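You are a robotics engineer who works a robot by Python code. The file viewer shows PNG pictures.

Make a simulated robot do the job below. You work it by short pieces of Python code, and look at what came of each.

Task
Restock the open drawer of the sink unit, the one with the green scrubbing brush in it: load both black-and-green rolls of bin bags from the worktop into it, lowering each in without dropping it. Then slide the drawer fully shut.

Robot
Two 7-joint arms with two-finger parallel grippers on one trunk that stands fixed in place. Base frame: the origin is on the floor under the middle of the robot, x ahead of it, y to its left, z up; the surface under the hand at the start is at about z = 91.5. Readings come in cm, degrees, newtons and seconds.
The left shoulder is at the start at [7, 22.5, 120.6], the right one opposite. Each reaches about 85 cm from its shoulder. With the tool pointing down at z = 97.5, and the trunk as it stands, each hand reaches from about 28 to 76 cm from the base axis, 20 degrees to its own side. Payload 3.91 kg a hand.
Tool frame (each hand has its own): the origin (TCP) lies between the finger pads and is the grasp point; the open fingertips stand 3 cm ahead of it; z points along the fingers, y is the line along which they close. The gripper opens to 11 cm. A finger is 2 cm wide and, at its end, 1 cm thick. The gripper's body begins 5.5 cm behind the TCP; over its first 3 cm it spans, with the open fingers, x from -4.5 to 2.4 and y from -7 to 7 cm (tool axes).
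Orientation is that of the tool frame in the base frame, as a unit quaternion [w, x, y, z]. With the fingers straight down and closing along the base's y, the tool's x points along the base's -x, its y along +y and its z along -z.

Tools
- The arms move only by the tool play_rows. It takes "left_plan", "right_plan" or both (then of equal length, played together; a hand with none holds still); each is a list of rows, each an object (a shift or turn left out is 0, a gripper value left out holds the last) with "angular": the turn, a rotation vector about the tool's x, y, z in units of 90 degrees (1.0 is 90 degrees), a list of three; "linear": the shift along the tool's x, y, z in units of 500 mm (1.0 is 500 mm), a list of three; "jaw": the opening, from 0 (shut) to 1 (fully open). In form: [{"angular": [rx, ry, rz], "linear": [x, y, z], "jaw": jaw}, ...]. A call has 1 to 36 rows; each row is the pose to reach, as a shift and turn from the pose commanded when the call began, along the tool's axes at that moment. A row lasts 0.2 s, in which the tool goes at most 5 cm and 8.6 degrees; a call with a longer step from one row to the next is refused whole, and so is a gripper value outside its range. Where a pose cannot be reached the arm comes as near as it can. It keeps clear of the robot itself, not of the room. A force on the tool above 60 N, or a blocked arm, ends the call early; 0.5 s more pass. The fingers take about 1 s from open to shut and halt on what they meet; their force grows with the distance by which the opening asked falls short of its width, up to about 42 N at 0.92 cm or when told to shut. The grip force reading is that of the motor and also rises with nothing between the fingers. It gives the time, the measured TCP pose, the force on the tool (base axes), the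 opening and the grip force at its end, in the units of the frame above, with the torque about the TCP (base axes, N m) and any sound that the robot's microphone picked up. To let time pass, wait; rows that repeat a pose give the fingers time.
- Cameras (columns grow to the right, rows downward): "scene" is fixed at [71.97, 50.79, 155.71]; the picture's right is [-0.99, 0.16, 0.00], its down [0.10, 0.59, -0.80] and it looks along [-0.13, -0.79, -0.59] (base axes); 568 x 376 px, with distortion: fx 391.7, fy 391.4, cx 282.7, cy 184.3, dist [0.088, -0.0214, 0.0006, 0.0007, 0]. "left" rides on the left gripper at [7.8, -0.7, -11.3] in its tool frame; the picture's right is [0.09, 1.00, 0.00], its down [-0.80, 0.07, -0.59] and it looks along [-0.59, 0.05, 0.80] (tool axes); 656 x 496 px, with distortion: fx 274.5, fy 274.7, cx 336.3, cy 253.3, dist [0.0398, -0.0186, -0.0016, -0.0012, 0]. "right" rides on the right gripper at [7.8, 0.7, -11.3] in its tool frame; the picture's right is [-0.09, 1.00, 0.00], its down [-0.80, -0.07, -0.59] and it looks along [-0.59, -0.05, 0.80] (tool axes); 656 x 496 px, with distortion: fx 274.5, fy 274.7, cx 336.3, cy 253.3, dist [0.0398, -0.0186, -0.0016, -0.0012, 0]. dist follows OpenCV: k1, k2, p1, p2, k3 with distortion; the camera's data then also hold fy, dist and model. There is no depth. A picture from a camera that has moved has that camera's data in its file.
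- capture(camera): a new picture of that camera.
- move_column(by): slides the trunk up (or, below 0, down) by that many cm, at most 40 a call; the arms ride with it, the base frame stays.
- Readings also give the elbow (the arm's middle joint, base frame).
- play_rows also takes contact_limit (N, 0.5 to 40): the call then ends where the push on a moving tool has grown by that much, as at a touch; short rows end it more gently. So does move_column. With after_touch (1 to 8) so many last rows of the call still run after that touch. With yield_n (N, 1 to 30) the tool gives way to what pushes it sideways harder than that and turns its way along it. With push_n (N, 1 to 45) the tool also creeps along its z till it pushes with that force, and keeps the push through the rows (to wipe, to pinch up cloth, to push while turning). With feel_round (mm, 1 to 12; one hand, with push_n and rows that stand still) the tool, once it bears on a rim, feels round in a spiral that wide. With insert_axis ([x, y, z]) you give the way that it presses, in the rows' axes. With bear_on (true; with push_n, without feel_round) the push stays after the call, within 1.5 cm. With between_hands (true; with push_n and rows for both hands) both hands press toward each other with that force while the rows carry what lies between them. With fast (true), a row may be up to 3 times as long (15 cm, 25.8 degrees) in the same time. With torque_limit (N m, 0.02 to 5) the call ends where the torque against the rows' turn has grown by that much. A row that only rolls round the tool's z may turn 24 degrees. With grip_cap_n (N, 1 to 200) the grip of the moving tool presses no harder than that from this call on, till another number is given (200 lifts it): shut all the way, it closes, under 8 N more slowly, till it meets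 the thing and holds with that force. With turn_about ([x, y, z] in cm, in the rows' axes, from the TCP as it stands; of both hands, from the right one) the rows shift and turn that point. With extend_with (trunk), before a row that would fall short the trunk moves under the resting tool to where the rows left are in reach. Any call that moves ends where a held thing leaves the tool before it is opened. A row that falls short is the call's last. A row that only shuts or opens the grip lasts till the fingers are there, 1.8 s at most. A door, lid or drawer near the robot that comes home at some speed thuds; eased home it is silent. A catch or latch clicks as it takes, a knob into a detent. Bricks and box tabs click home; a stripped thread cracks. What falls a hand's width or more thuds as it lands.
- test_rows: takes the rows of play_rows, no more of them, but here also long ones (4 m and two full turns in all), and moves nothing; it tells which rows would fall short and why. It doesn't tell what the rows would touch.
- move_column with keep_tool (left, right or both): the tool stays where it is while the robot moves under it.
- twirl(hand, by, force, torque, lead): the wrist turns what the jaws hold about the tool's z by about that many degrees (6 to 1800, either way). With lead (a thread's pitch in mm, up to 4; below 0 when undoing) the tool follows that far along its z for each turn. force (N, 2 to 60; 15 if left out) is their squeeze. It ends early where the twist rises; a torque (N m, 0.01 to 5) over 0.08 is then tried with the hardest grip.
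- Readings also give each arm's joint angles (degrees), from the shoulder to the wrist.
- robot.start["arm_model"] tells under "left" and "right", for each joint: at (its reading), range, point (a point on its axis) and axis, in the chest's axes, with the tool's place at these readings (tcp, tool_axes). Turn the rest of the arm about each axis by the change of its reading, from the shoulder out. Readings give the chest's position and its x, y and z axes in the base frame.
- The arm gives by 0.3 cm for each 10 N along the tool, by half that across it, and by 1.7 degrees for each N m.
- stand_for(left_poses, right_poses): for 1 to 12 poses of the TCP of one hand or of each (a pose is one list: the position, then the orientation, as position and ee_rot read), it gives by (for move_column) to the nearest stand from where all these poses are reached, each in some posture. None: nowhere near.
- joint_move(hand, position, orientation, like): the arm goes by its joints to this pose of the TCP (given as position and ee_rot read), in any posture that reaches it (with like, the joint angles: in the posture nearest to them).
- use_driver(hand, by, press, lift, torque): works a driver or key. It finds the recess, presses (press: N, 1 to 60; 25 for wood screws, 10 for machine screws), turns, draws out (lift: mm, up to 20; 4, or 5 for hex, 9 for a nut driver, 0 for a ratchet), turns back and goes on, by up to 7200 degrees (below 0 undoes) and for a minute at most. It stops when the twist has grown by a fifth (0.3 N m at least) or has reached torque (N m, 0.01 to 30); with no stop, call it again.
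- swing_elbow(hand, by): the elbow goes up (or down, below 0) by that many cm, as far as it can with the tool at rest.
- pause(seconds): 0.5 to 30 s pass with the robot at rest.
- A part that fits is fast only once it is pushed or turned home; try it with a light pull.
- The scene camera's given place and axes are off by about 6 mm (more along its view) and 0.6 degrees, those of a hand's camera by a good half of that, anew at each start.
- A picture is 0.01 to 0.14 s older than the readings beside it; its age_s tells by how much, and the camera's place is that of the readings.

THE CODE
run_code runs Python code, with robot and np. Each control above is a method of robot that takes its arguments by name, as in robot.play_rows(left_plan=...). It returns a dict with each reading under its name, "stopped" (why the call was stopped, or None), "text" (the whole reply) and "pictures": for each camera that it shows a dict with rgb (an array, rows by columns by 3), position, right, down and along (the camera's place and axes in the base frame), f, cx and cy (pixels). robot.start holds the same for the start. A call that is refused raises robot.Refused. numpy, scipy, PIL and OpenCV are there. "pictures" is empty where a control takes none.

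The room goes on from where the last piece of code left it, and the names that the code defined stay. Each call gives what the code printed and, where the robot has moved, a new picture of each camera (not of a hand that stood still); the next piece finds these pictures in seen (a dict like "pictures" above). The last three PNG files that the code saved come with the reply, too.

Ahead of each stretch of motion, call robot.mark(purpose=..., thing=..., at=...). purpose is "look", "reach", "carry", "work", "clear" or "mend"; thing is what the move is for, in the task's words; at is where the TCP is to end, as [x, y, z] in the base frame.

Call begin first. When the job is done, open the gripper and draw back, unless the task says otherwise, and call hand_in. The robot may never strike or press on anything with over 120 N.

Request:
begin()

```text
The code runs in /workdir/runs/start0.
time: 0.0
left_position: [51.2, 1.99, 125.38]
left_ee_rot: [0.0, 0.0, 1.0, 0.001]
left_ft_force: [-0.4, 0.2, -0.6]
left_wrist_torque: [0.02, 0.02, -0.01]
left_opening: 11.02
left_finger_force: 0.0
left_joint angles: [147.9, -9.6, -137.0, 61.1, -84.4, 74.8, 137.3]
left_elbow: [23.78, 16.23, 144.97]
right_position: [41.69, -46.69, 118.84]
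right_ee_rot: [0.0, 0.0, 1.0, 0.001]
right_ft_force: [-0.4, 0.4, 1.0]
right_wrist_torque: [0.0, 0.03, 0.02]
right_opening: 10.99
right_finger_force: 0.1
right_joint angles: [-6.8, 139.2, 5.4, 91.0, -83.6, 48.6, 99.6]
right_elbow: [11.7, -42.08, 143.14]
trunk travel left (down, up): [-70.1, 23.9]
chest position: [0.49, -0.25, 121.2]
chest axes: [[1.0, 0.0, -0.0036], [0.0, 1.0, 0.002], [0.0036, -0.002, 1.0]]
at 0 s; pictures: scene, right, left
```

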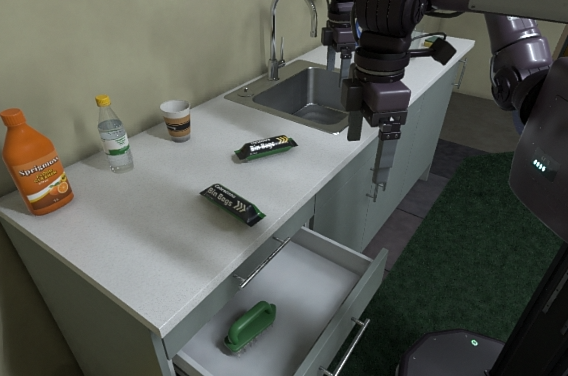

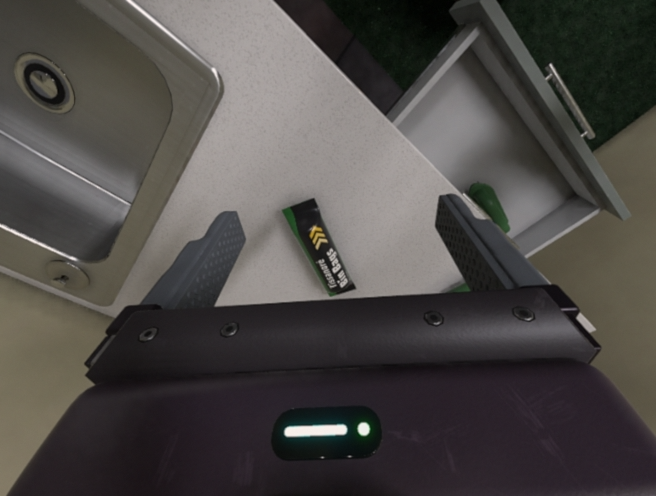

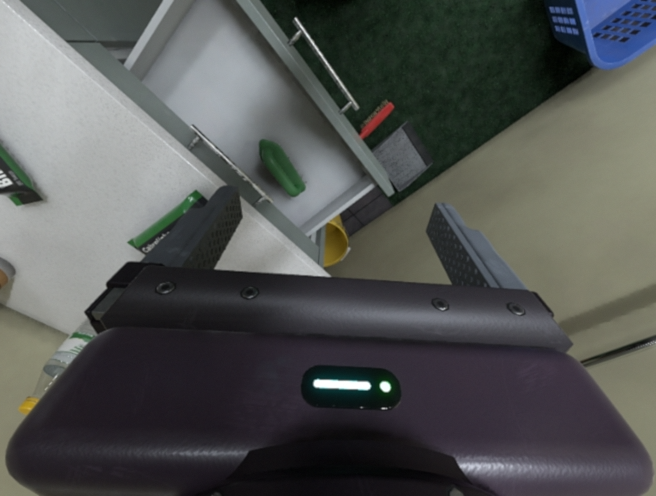

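```python
import cv2, numpy as np
from PIL import Image
from scipy.spatial.transform import Rotation as R
np.set_printoptions(precision=2, suppress=True)
S=robot.start
print(S.keys())
P0=S['pictures']
for k,p in P0.items():
    print(k,{a:(b if a!='rgb' else b.shape) for a,b in p.items()})
print(S['arm_model'])
def big(p,name,box=None,s=3):
    im=Image.fromarray(np.asarray(p['rgb']).astype('uint8'))
    if box: im=im.crop(box)
    im=im.resize((int(im.width*s),int(im.height*s)),Image.BICUBIC); im.save(name)
big(P0['scene'],'scene.png',s=3); big(P0['left'],'left.png',s=2.5); big(P0['right'],'right.png',s=2.5)
```

```text
dict_keys(['stopped', 'text', 'time', 'left_position', 'left_ee_rot', 'left_ft_force', 'left_wrist_torque', 'left_opening', 'left_finger_force', 'left_joint angles', 'left_elbow', 'right_position', 'right_ee_rot', 'right_ft_force', 'right_wrist_torque', 'right_opening', 'right_finger_force', 'right_joint angles', 'right_elbow', 'trunk travel left (down, up)', 'chest position', 'chest axes', 'pictures', 'arm_model'])
scene {'position': array([ 71.97,  50.79, 155.71]), 'right': array([-0.99,  0.16,  0.  ]), 'down': array([ 0.1 ,  0.59, -0.8 ]), 'along': array([-0.13, -0.79, -0.59]), 'f': 391.7, 'cx': 282.7, 'cy': 184.3, 'fy': 391.4, 'dist': array([ 0.09, -0.02,  0.  ,  0.  ,  0.  ]), 'model': 'radial', 'age_s': 0.075, 'rgb': (376, 568, 3)}
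right {'position': array([ 33.79, -45.88, 130.2 ]), 'right': array([0.09, 1.  , 0.  ]), 'down': array([ 0.8 , -0.07,  0.59]), 'along': array([ 0.59, -0.05, -0.8 ]), 'f': 274.5, 'cx': 336.3, 'cy': 253.3, 'fy': 274.7, 'dist': array([ 0.04, -0.02, -0.  , -0.  ,  0.  ]), 'model': 'radial', 'age_s': 0.043, 'rgb': (496, 656, 3)}
left {'position': array([ 43.46,   1.35, 136.6 ]), 'right': array([-0.09,  1.  ,  0.  ]), 'down': array([0.8 , 0.07, 0.59]), 'along': array([ 0.59,  0.05, -0.8 ]), 'f': 274.5, 'cx': 336.3, 'cy': 253.3, 'fy': 274.7, 'dist': array([ 0.04, -0.02, -0.  , -0.  ,  0.  ]), 'model': 'radial', 'age_s': 0.027, 'rgb': (496, 656, 3)}
{'left': {'at': [147.88, -9.6, -137.04, 61.14, -84.44, 74.81, 137.33], 'range': [[-66.0, 170.0], [-23.0, 147.0], [-147.0, 147.0], [2.0, 144.0], [-84.0, 84.0], [-115.0, 115.0], [-172.0, 172.0]], 'point': [[6.56, 15.74, -0.49], [6.56, 22.74, -0.5], [11.25, 21.26, 7.03], [23.32, 16.45, 23.65], [44.87, -2.26, 25.07], [50.21, 2.63, 23.13], [50.25, 2.62, 17.63]], 'axis': [[0.0, -1.0, 0.002], [-0.8489, 0.0011, 0.5286], [-0.5212, 0.1651, -0.8373], [0.6431, 0.721, -0.2581], [-0.1857, -0.1802, -0.9659], [-0.6772, 0.7358, -0.007], [-0.0073, 0.0029, 1.0]], 'slides': [False, False, False, False, False, False, False], 'tcp': [50.35, 2.58, 4.13], 'tool_axes': [[-1.0, 0.0007, -0.0073], [0.0007, 1.0, -0.0029], [0.0073, -0.0029, -1.0]]}, 'right': {'at': [-6.82, 139.23, 5.39, 91.01, -83.56, 48.59, 99.59], 'range': [[-66.0, 170.0], [-23.0, 147.0], [-147.0, 147.0], [2.0, 144.0], [-84.0, 84.0], [-115.0, 115.0], [-172.0, 172.0]], 'point': [[6.56, -15.26, -0.43], [6.56, -22.26, -0.41], [7.35, -28.12, 6.37], [11.17, -41.66, 22.09], [39.72, -40.61, 21.68], [40.69, -46.17, 16.74], [40.73, -46.19, 11.24]], 'axis': [[0.0, -1.0, 0.002], [-0.9933, 0.0002, 0.1152],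 [0.0872, -0.6515, 0.7536], [-0.0184, 0.7553, 0.6551], [0.1047, -0.6502, 0.7526], [0.986, 0.1666, 0.0068], [0.0073, -0.0027, -1.0]], 'slides': [False, False, False, False, False, False, False], 'tcp': [40.83, -46.22, -2.26], 'tool_axes': [[-1.0, 0.0001, -0.0073], [0.0001, 1.0, -0.0027], [0.0073, -0.0027, -1.0]]}}
at 0 s; pictures: scene.png, left.png, right.png
```

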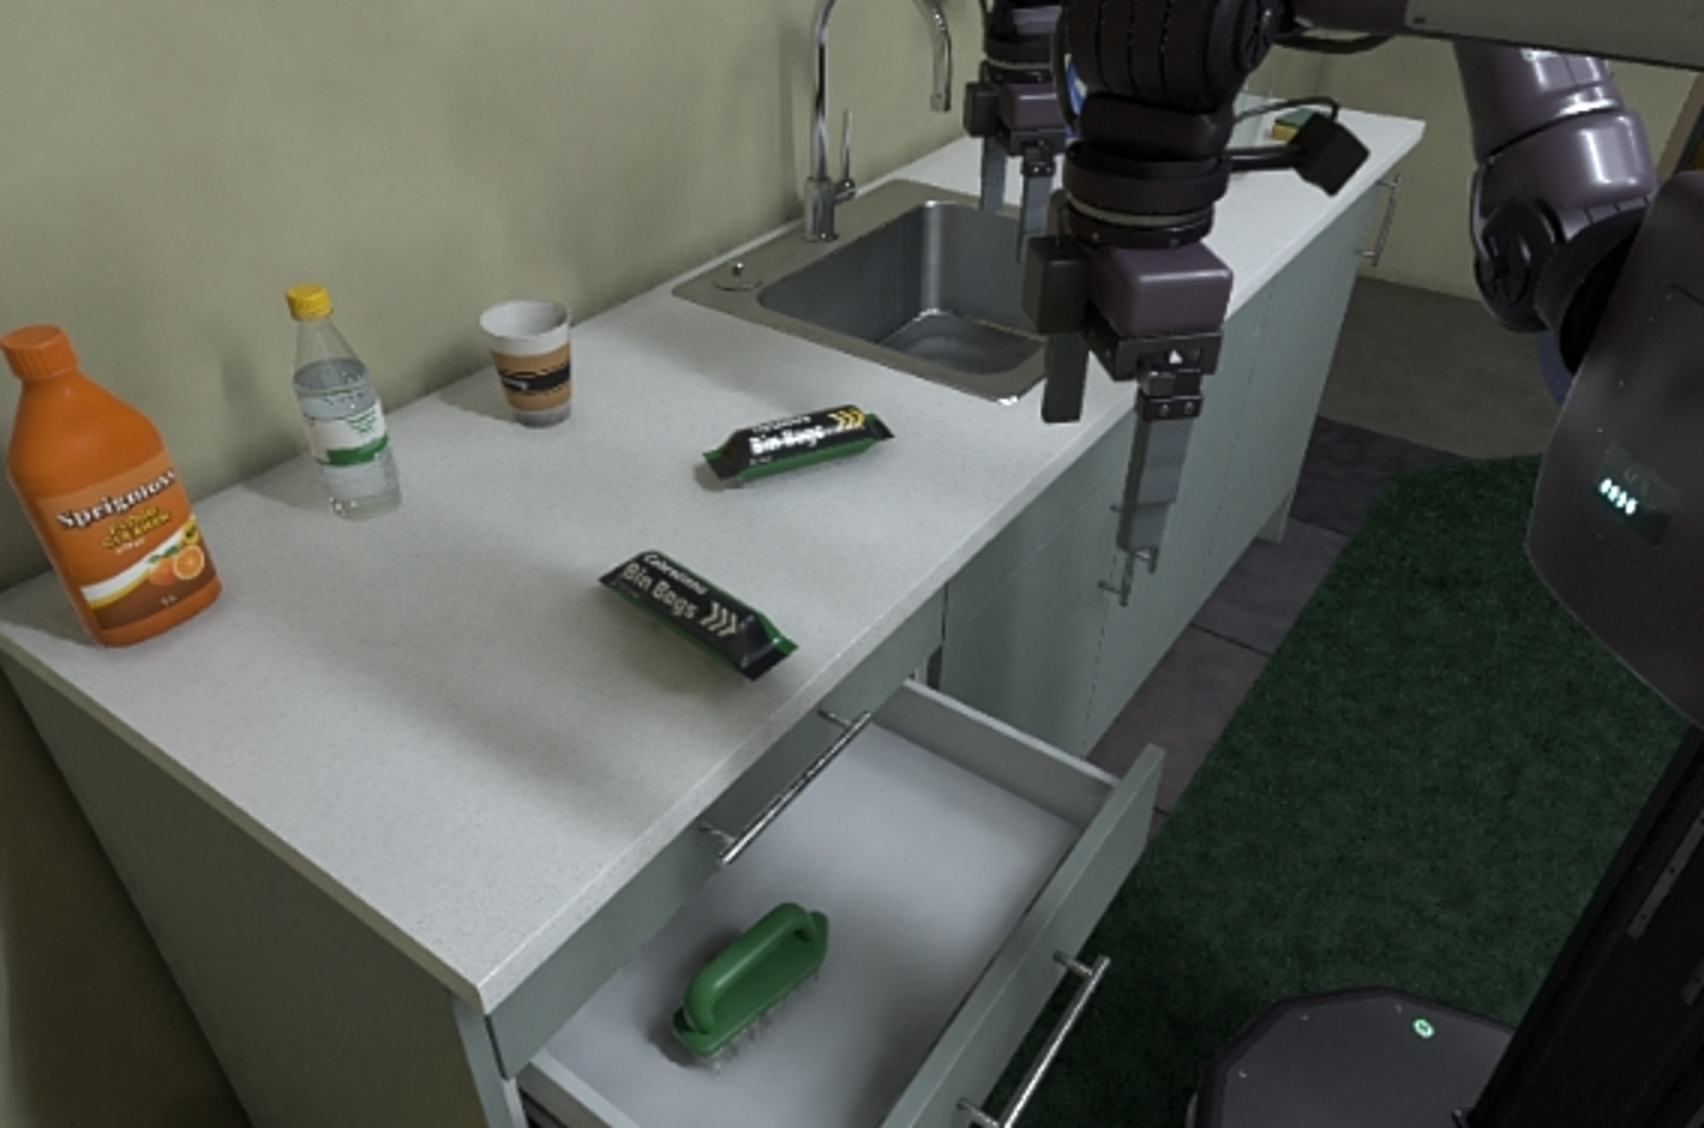

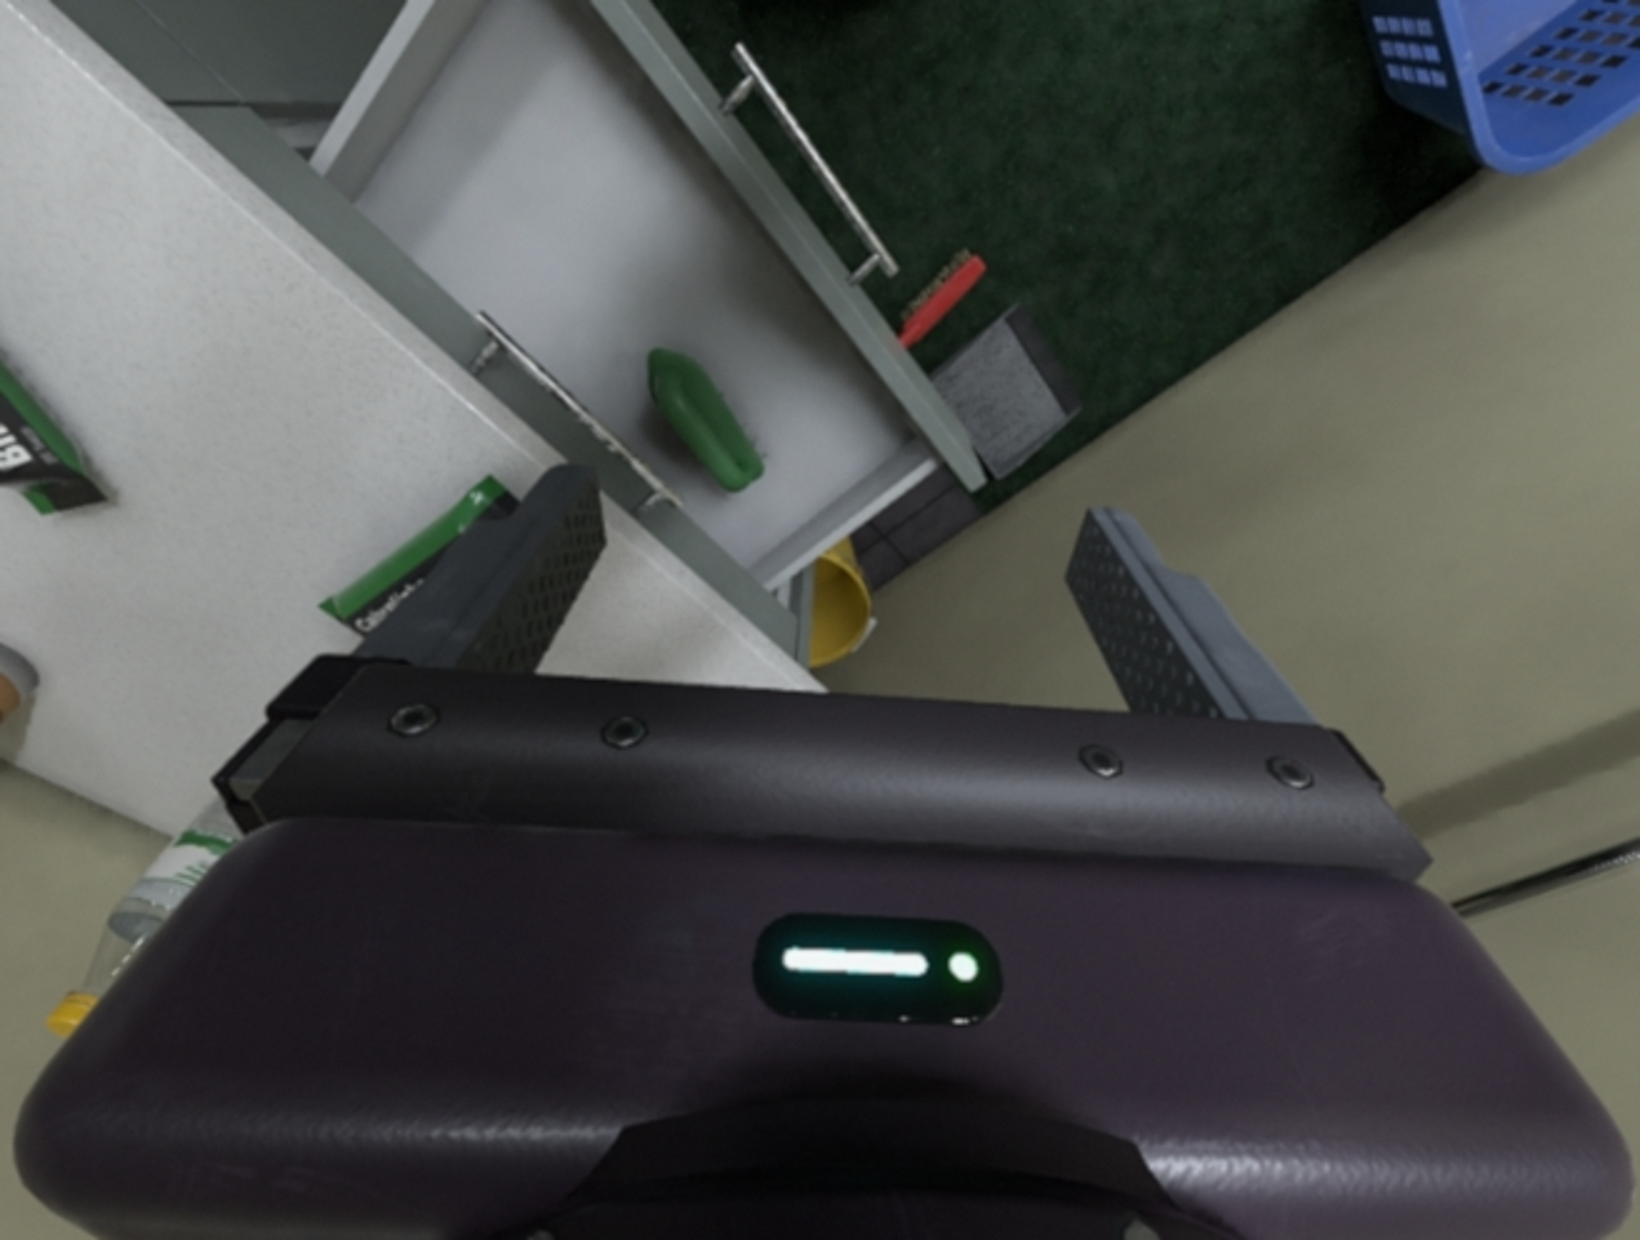

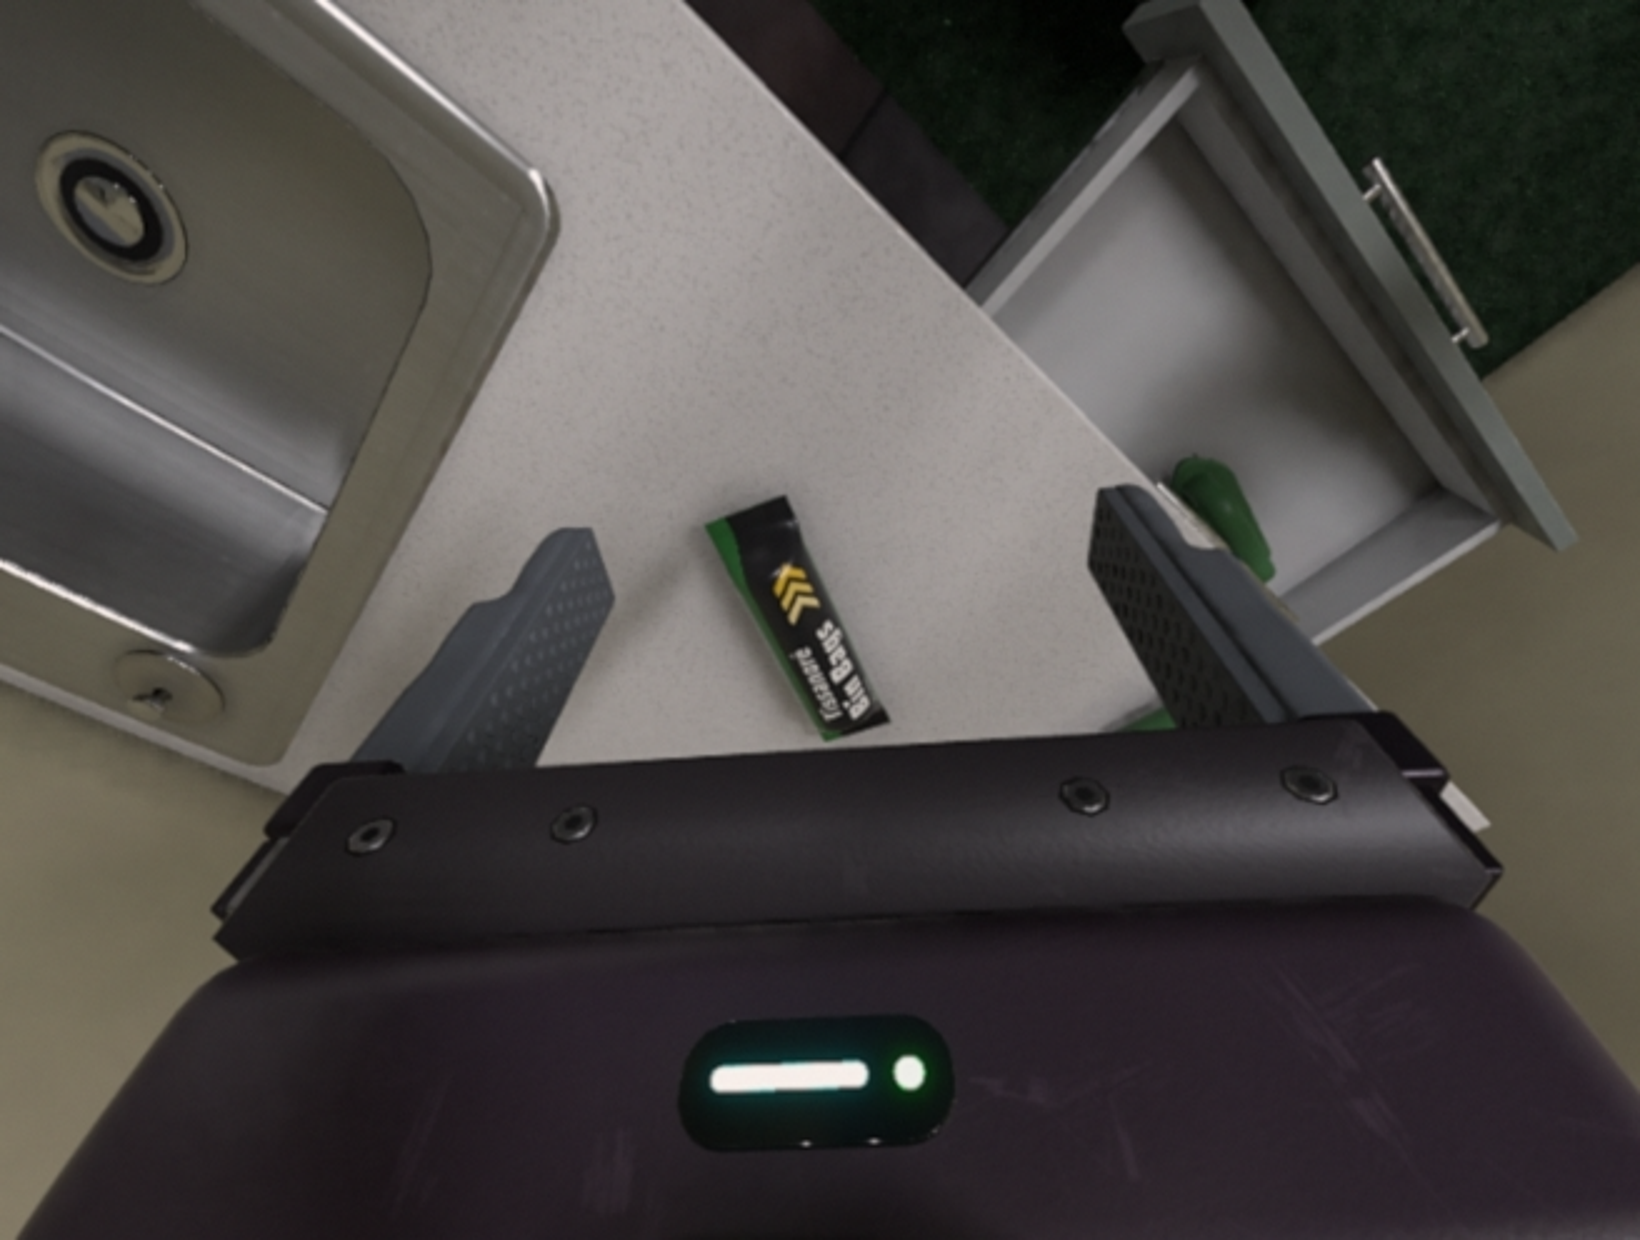

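```python
for k,p in P0.items(): print(k,[list(p[a]) for a in ('position','right','down','along','dist')])
def axes(p):
    M=np.array([p['right'],p['down'],p['along']],float).T
    U,_,Vt=np.linalg.svd(M); return U@Vt
def Kof(p): return np.array([[p['f'],0,p['cx']],[0,p.get('fy',p['f']),p['cy']],[0,0,1.]])
def ray(p,uv):
    n=cv2.undistortPoints(np.array([[uv]],float),Kof(p),np.array(p['dist'],float))[0,0]
    d=axes(p)@np.array([n[0],n[1],1]); return np.array(p['position'],float),d/np.linalg.norm(d)
def onz(p,uv,z):
    o,d=ray(p,uv); return o+d*(z-o[2])/d[2]
def tri(*obs):
    A=np.zeros((3,3));b=np.zeros(3);rs=[ray(p,uv) for p,uv in obs]
    for o,d in rs:
        M=np.eye(3)-np.outer(d,d);A+=M;b+=M@o
    x=np.linalg.solve(A,b)
    return x,[round(float(np.linalg.norm(np.cross(x-o,d))),2) for o,d in rs]
def proj(p,X):
    X=np.atleast_2d(np.array(X,float)); c=(X-np.array(p['position']))@axes(p)
    return cv2.projectPoints(c,np.zeros(3),np.zeros(3),Kof(p),np.array(p['dist'],float))[0][:,0]
sc,L0,R0=P0['scene'],P0['left'],P0['right']
s=lambda u,v:(sc,((u+.5)/3-.5,(v+.5)/3-.5))
l=lambda u,v:(L0,((u+.5)/2.5-.5,(v+.5)/2.5-.5))
r=lambda u,v:(R0,((u+.5)/2.5-.5,(v+.5)/2.5-.5))
print('handle end A',tri(s(1103,960),l(739,46),r(1374,162)))
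print('handle end B',tri(l(893,272),r(1482,343)))
print('handle post A base',tri(s(1058,958),l(726,107)))
print('upper handle A',tri(s(867,714),l(481,315)))
print('upper handle B',tri(s(726,861),l(681,502)))
print('front top corner A outer',tri(s(1165,750),r(1198,3)))
print('front top corner B outer',tri(l(986,484),r(1577,541)))
print('front top corner B inner',tri(l(973,491),r(1560,551)))
print('side top/front A',tri(s(1115,783),r(1196,68)))
print('side top/front B',tri(l(938,462),r(1501,525)))
print('roll2 corners',tri(s(895,435),r(786,495)),tri(s(873,413),r(705,524)),tri(s(720,479),r(890,722),l(108,499)),tri(s(703,455),r(828,741),l(45,514)))
print('roll1 corners',tri(s(797,647),l(491,476)))
print('brush',tri(s(812,915),l(660,352),r(1190,458)))
for n,o in dict(corner=s(481,990),e1=s(950,563),e2=s(1422,122),le1=l(40,0),le2=l(820,690),re1=r(683,0),re2=r(1130,470)).items():
    print(n,onz(*o,91.5))
```

```text
scene [[np.float64(71.97), np.float64(50.79), np.float64(155.71)], [np.float64(-0.9864), np.float64(0.1642), np.float64(0.0)], [np.float64(0.0976), np.float64(0.5862), np.float64(-0.8043)], [np.float64(-0.132), np.float64(-0.7934), np.float64(-0.5943)], [np.float64(0.088), np.float64(-0.0214), np.float64(0.0006), np.float64(0.0007), np.float64(0.0)]]
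right [[np.float64(33.79), np.float64(-45.88), np.float64(130.2)], [np.float64(0.0883), np.float64(0.9961), np.float64(0.0022)], [np.float64(0.8007), np.float64(-0.0722), np.float64(0.5947)], [np.float64(0.5924), np.float64(-0.0507), np.float64(-0.8039)], [np.float64(0.0398), np.float64(-0.0186), np.float64(-0.0016), np.float64(-0.0012), np.float64(0.0)]]
left [[np.float64(43.46), np.float64(1.35), np.float64(136.6)], [np.float64(-0.0874), np.float64(0.9962), np.float64(0.0005)], [np.float64(0.8011), np.float64(0.0699), np.float64(0.5944)], [np.float64(0.5922), np.float64(0.0522), np.float64(-0.8041)], [np.float64(0.0398), np.float64(-0.0186), np.float64(-0.0016), np.float64(-0.0012), np.float64(0.0)]]
handle end A (array([40.19, -6.43, 67.09]), [0.29, 0.36, 0.2])
handle end B (array([53.91,  6.86, 68.22]), [0.11, 0.11])
handle post A base (array([43.72, -7.96, 65.58]), [0.0, 0.0])
upper handle A (array([ 57.67, -24.25,  81.22]), [0.24, 0.24])
upper handle B (array([ 71.5 , -10.47,  80.81]), [0.14, 0.14])
front top corner A outer (array([ 29.71, -23.37,  73.19]), [0.69, 0.69])
front top corner B outer (array([70.17, 17.64, 74.72]), [0.2, 0.2])
front top corner B inner (array([70.98, 16.51, 74.83]), [0.25, 0.25])
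side top/front A (array([ 33.71, -22.17,  70.57]), [0.28, 0.28])
side top/front B (array([69.72, 13.22, 71.55]), [0.28, 0.28])
roll2 corners (array([ 50.33, -50.44,  94.31]), [0.08, 0.08]) (array([ 51.72, -55.37,  94.24]), [0.05, 0.05]) (array([ 68.45, -45.36,  94.02]), [0.19, 0.15, 0.34]) (array([ 69.83, -49.98,  94.13]), [0.1, 0.17, 0.26])
roll1 corners (array([ 64.31, -20.01,  93.79]), [0.15, 0.15])
brush (array([ 63.45, -14.71,  66.23]), [1.05, 0.48, 0.58])
corner [86.95  5.18 91.5 ]
e1 [ 48.88 -32.05  91.5 ]
e2 [ -60.9  -143.06   91.5 ]
le1 [ 42.11 -37.7   91.5 ]
le2 [82.86  2.95 91.5 ]
re1 [ 29.51 -51.93  91.5 ]
re2 [ 51.83 -30.21  91.5 ]
at 0 s; pictures: none, as the robot has not moved
```

```python
def zoom(p,name,box,s=8,gamma=0.75,step=10,pts=None):
    im=np.asarray(p['rgb']).astype(float)/255
    im=(255*im**gamma).astype('uint8')
    x0,y0,x1,y1=box
    im=cv2.resize(im[y0:y1,x0:x1],None,fx=s,fy=s,interpolation=cv2.INTER_CUBIC).copy()
    f=lambda u,v:(int(round((u-x0+.5)*s-.5)),int(round((v-y0+.5)*s-.5)))
    for u in range((x0//step+1)*step,x1,step):
        cv2.putText(im,str(u),(f(u,0)[0]-12,12),0,0.4,(255,255,0),1)
        for v in range((y0//step+1)*step,y1,step):
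            cv2.circle(im,f(u,v),1,(255,0,0),-1)
    for v in range((y0//step+1)*step,y1,step): cv2.putText(im,str(v),(0,f(0,v)[1]+4),0,0.4,(255,255,0),1)
    if pts is not None:
        for u,v in pts: cv2.circle(im,f(u,v),2,(0,255,255),-1)
    Image.fromarray(im).save(name)
zoom(sc,'a.png',(185,120,315,240),s=10)
zoom(sc,'b.png',(150,210,400,376),s=6)
zoom(R0,'c.png',(380,0,640,280),s=5)
```

```text
at 0 s; pictures: a.png, b.png, c.png
```

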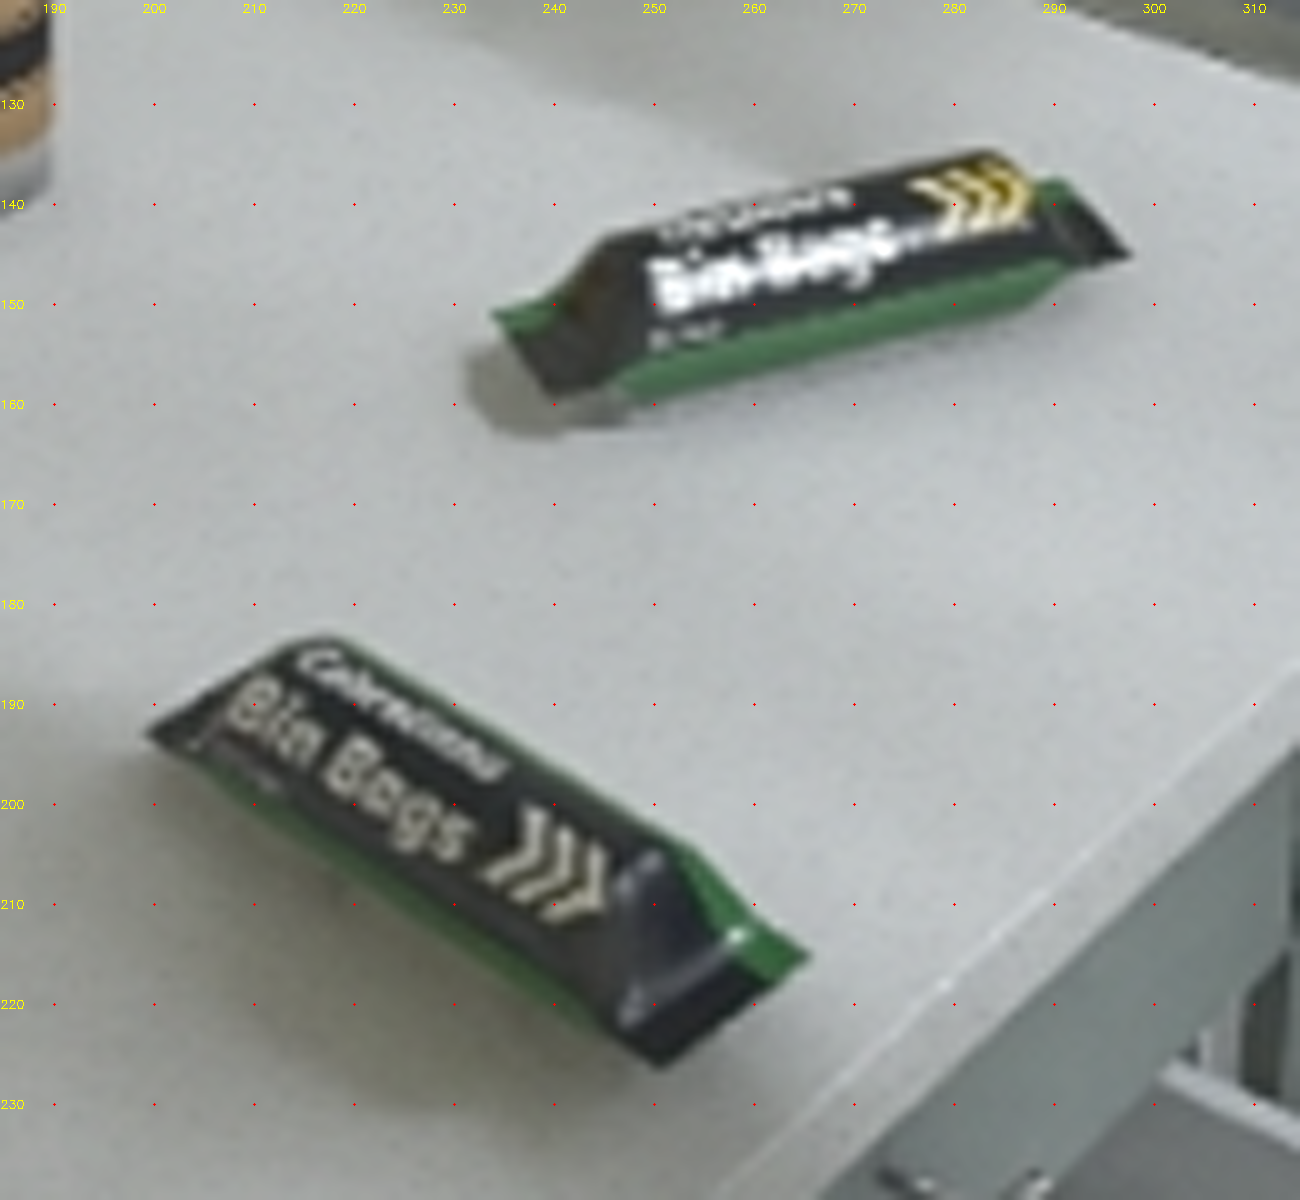

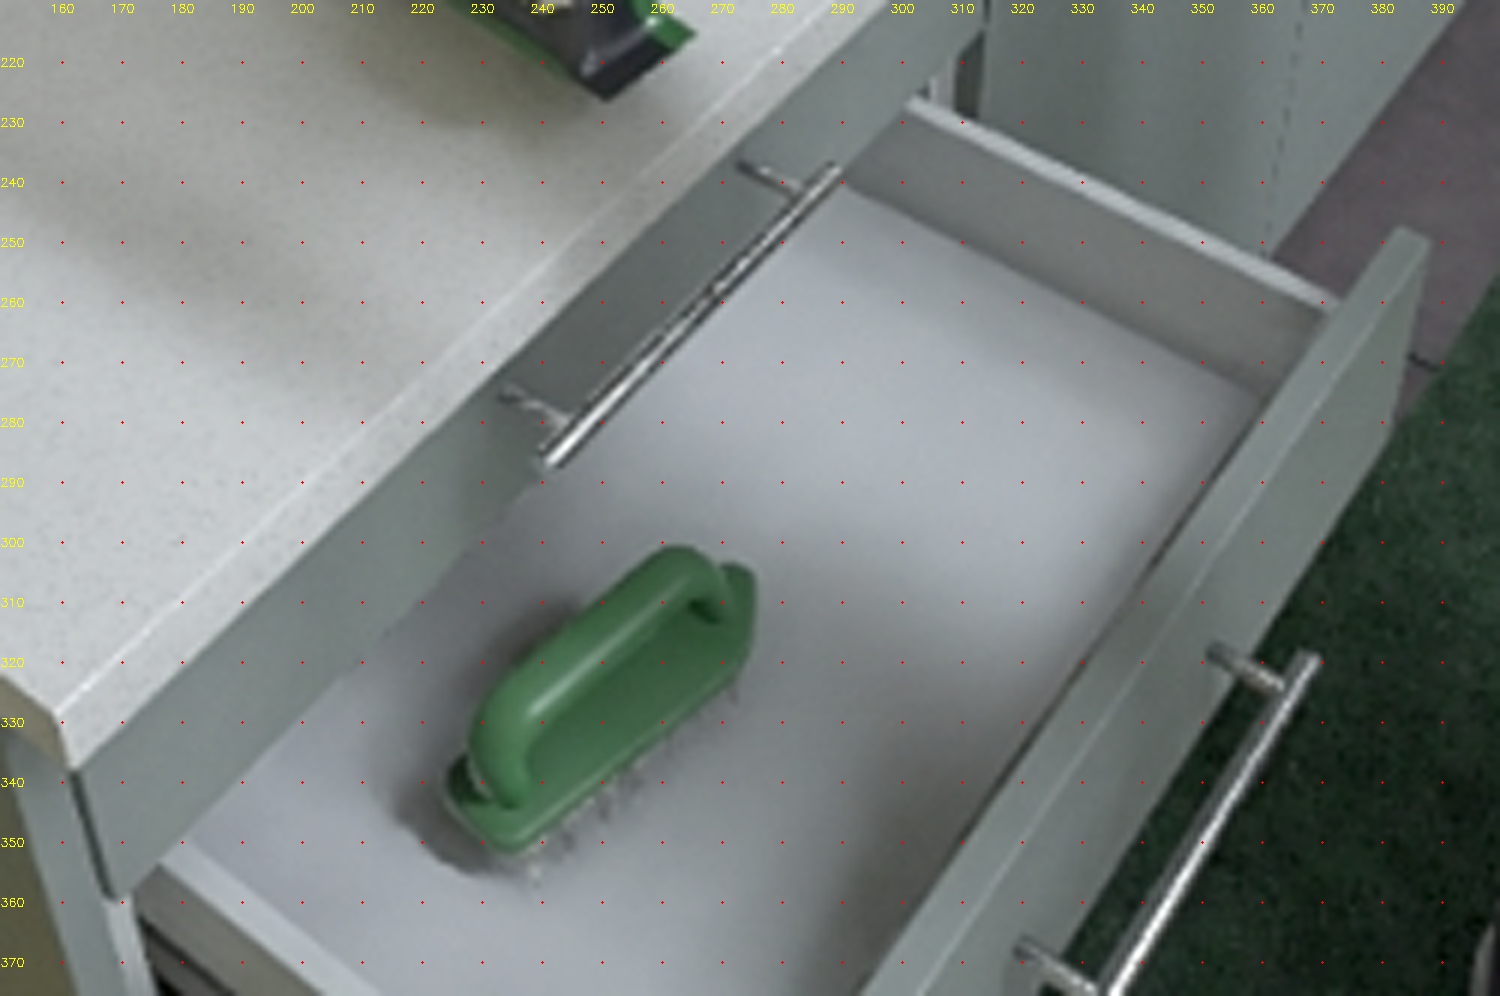

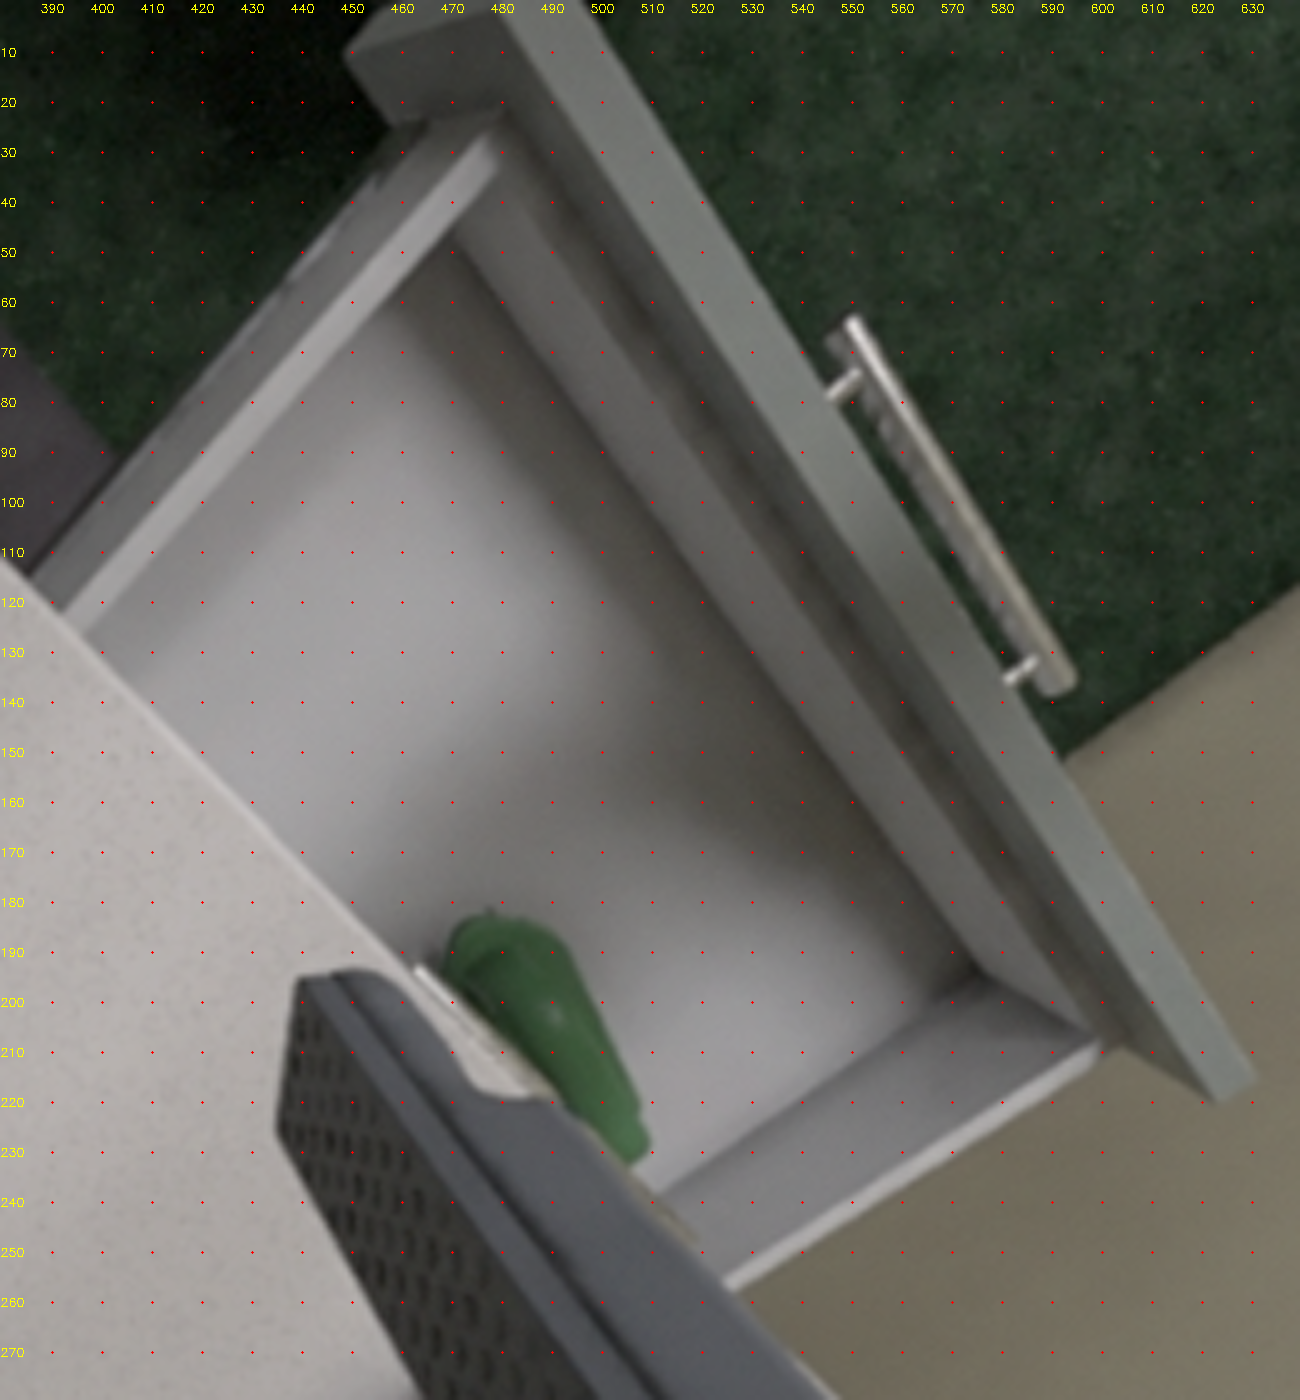

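```python
TH=np.radians(44.8)
UA=np.array([np.cos(TH),np.sin(TH),0]);UB=np.array([-np.sin(TH),np.cos(TH),0]);UZ=np.array([0,0,1.])
ab=lambda X:np.array([X@UA,X@UB,X[2]])
W=lambda a,b,z:a*UA+b*UB+z*UZ
def onpl(p,uv,n,c):
    o,d=ray(p,uv); return o+d*(c-o@n)/(d@n)
def T(*o):
    x,e=tri(*o); return ab(x),e
print('roll1 corners @94', [onz(sc,uv,94.0) for uv in [(265.7,215),(250.5,226.5),(199,193)]], onz(*l(491,476),94), onz(*l(320,605),94))
print('roll2 corners @94.1', [onz(*o,94.1) for o in [r(786,495),r(705,524),r(890,722),r(828,741)]])
print('sink rim corner',tri(s(1008,403),r(556,195)),tri(s(672,291),r(270,768)))
# side walls
print('sideA top inner @z71',[ab(onz(sc,uv,71)) for uv in [(300,228),(370,262.5)]],[ab(onz(R0,uv,71)) for uv in [(397,126),(479,33)]],[ab(onz(*o,71)) for o in [l(325,176),l(438,0)]])
print('sideB top inner @z71',[ab(onz(sc,uv,71)) for uv in [(179,351),(213,375)]],[ab(onz(R0,uv,71)) for uv in [(524,255),(598,207)]],[ab(onz(*o,71)) for o in [l(762,582),l(932,457)]])
for a in (8.5,9,9.5): print('floor from side A',a,[ab(onpl(sc,uv,UA,a)) for uv in [(290,241),(358,277)]],[ab(onpl(*o,UA,a)) for o in [l(356,202),l(490,0)]])
for a in (57.5,58,58.5): print('floor from side B',a,[ab(onpl(R0,uv,UA,a)) for uv in [(510,237),(575,193)]],[ab(onpl(*o,UA,a)) for o in [l(750,568),l(917,435)]])
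print('front top A outer',ab(onz(sc,(388,250),74.7)),'inner',ab(onz(sc,(383,247),74.7)))
print('front top inner edge',[ab(onz(R0,uv,74.7)) for uv in [(480,2),(623,220)]],[ab(onz(*o,74.7)) for o in [l(592,0),l(973,491)]])
print('front top outer edge',[ab(onz(R0,uv,74.7)) for uv in [(496,0),(631,215)]],[ab(onz(*o,74.7)) for o in [l(624,0),l(986,484)]])
for z in (65,66,67):
    print('brush',z,[ab(onz(sc,uv,z)) for uv in [(273,304),(275,318),(236,351),(224,341)]],[ab(onz(*o,z)) for o in [l(655,350),l(697,366),l(764,468),l(730,492)]])
print('upper handle posts',T((sc,(273,237)),l(476,370)),T((sc,(233.5,275.5)),l(641,506)))
print('lower handle posts',T((sc,(352,318.5)),l(726,107)),T((sc,(320,367.5)),l(853,280)))
zoom(L0,'a.png',(100,0,420,290),s=5)
zoom(sc,'b.png',(310,0,480,210),s=6,gamma=0.5)
```

```text
roll1 corners @94 [array([ 64.31, -20.05,  94.  ]), array([ 68.29, -16.62,  94.  ]), array([ 80.05, -31.42,  94.  ])] [ 64.08 -19.78  94.  ] [ 75.58 -34.29  94.  ]
roll2 corners @94.1 [array([ 50.35, -50.43,  94.1 ]), array([ 51.75, -55.38,  94.1 ]), array([ 68.59, -45.36,  94.1 ]), array([ 70.1 , -50.02,  94.1 ])]
sink rim corner (array([ 35.71, -59.39,  91.71]), [0.13, 0.13]) (array([ 71.04, -94.29,  92.12]), [0.08, 0.08])
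sideA top inner @z71 [array([  9.48, -63.65,  71.  ]), array([  9.71, -39.6 ,  71.  ])] [array([  8.99, -58.02,  71.  ]), array([  8.87, -39.69,  71.  ])] [array([  9.01, -63.24,  71.  ]), array([  9.04, -47.17,  71.  ])]
sideB top inner @z71 [array([ 59.55, -63.48,  71.  ]), array([ 59.05, -53.31,  71.  ])] [array([ 58.74, -58.  ,  71.  ]), array([ 58.51, -39.83,  71.  ])] [array([ 57.77, -62.9 ,  71.  ]), array([ 58.03, -39.74,  71.  ])]
floor from side A 8.5 [array([  8.5 , -68.06,  61.96]), array([  8.5 , -42.81,  61.42])] [array([  8.5 , -67.8 ,  61.64]), array([  8.5 , -46.44,  61.85])]
floor from side A 9 [array([  9.  , -67.72,  62.56]), array([  9.  , -42.63,  62.03])] [array([  9.  , -66.99,  63.25]), array([  9.  , -46.08,  63.45])]
floor from side A 9.5 [array([  9.5 , -67.38,  63.16]), array([  9.5 , -42.45,  62.63])] [array([  9.5 , -66.17,  64.86]), array([  9.5 , -45.72,  65.06])]
floor from side B 57.5 [array([ 57.5 , -57.49,  64.04]), array([ 57.5 , -40.07,  64.19])] [array([ 57.5 , -65.28,  65.77]), array([ 57.5 , -40.52,  64.75])]
floor from side B 58 [array([ 58.  , -57.5 ,  63.54]), array([ 58.  , -39.95,  63.69])] [array([ 58.  , -65.97,  64.39]), array([ 58.  , -40.74,  63.35])]
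floor from side B 58.5 [array([ 58.5 , -57.5 ,  63.04]), array([ 58.5 , -39.82,  63.19])] [array([ 58.5 , -66.67,  63.01]), array([ 58.5 , -40.95,  61.95])]
front top A outer [  5.83 -36.48  74.7 ] inner [  5.57 -38.09  74.7 ]
front top inner edge [array([  4.76, -38.61,  74.7 ]), array([ 62.24, -38.53,  74.7 ])] [array([ 16.77, -38.4 ,  74.7 ]), array([ 61.91, -38.11,  74.7 ])]
front top outer edge [array([  6.38, -36.95,  74.7 ]), array([ 62.2 , -36.89,  74.7 ])] [array([ 18.1 , -36.78,  74.7 ]), array([ 62.1 , -36.76,  74.7 ])]
brush 65 [array([ 33.6, -56.3,  65. ]), array([ 36.77, -53.25,  65.  ]), array([ 49.65, -55.56,  65.  ]), array([ 49.41, -59.76,  65.  ])] [array([ 34.01, -55.38,  65.  ]), array([ 37.66, -53.3 ,  65.  ]), array([ 49.66, -55.56,  65.  ]), array([ 49.27, -60.46,  65.  ])]
brush 66 [array([ 34.19, -55.84,  66.  ]), array([ 37.32, -52.83,  66.  ]), array([ 50.06, -55.11,  66.  ]), array([ 49.82, -59.26,  66.  ])] [array([ 33.98, -55.02,  66.  ]), array([ 37.58, -52.97,  66.  ]), array([ 49.41, -55.2 ,  66.  ]), array([ 49.03, -60.03,  66.  ])]
brush 67 [array([ 34.78, -55.38,  67.  ]), array([ 37.88, -52.4 ,  67.  ]), array([ 50.47, -54.66,  67.  ]), array([ 50.23, -58.76,  67.  ])] [array([ 33.95, -54.66,  67.  ]), array([ 37.5 , -52.64,  67.  ]), array([ 49.16, -54.84,  67.  ]), array([ 48.79, -59.6 ,  67.  ])]
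upper handle posts (array([ 25.74, -61.76,  80.79]), [0.17, 0.17]) (array([ 41.58, -61.67,  80.03]), [0.51, 0.51])
lower handle posts (array([ 25.44, -36.49,  65.76]), [0.06, 0.06]) (array([ 41.58, -36.45,  65.93]), [0.1, 0.1])
at 0 s; pictures: a.png, b.png
```

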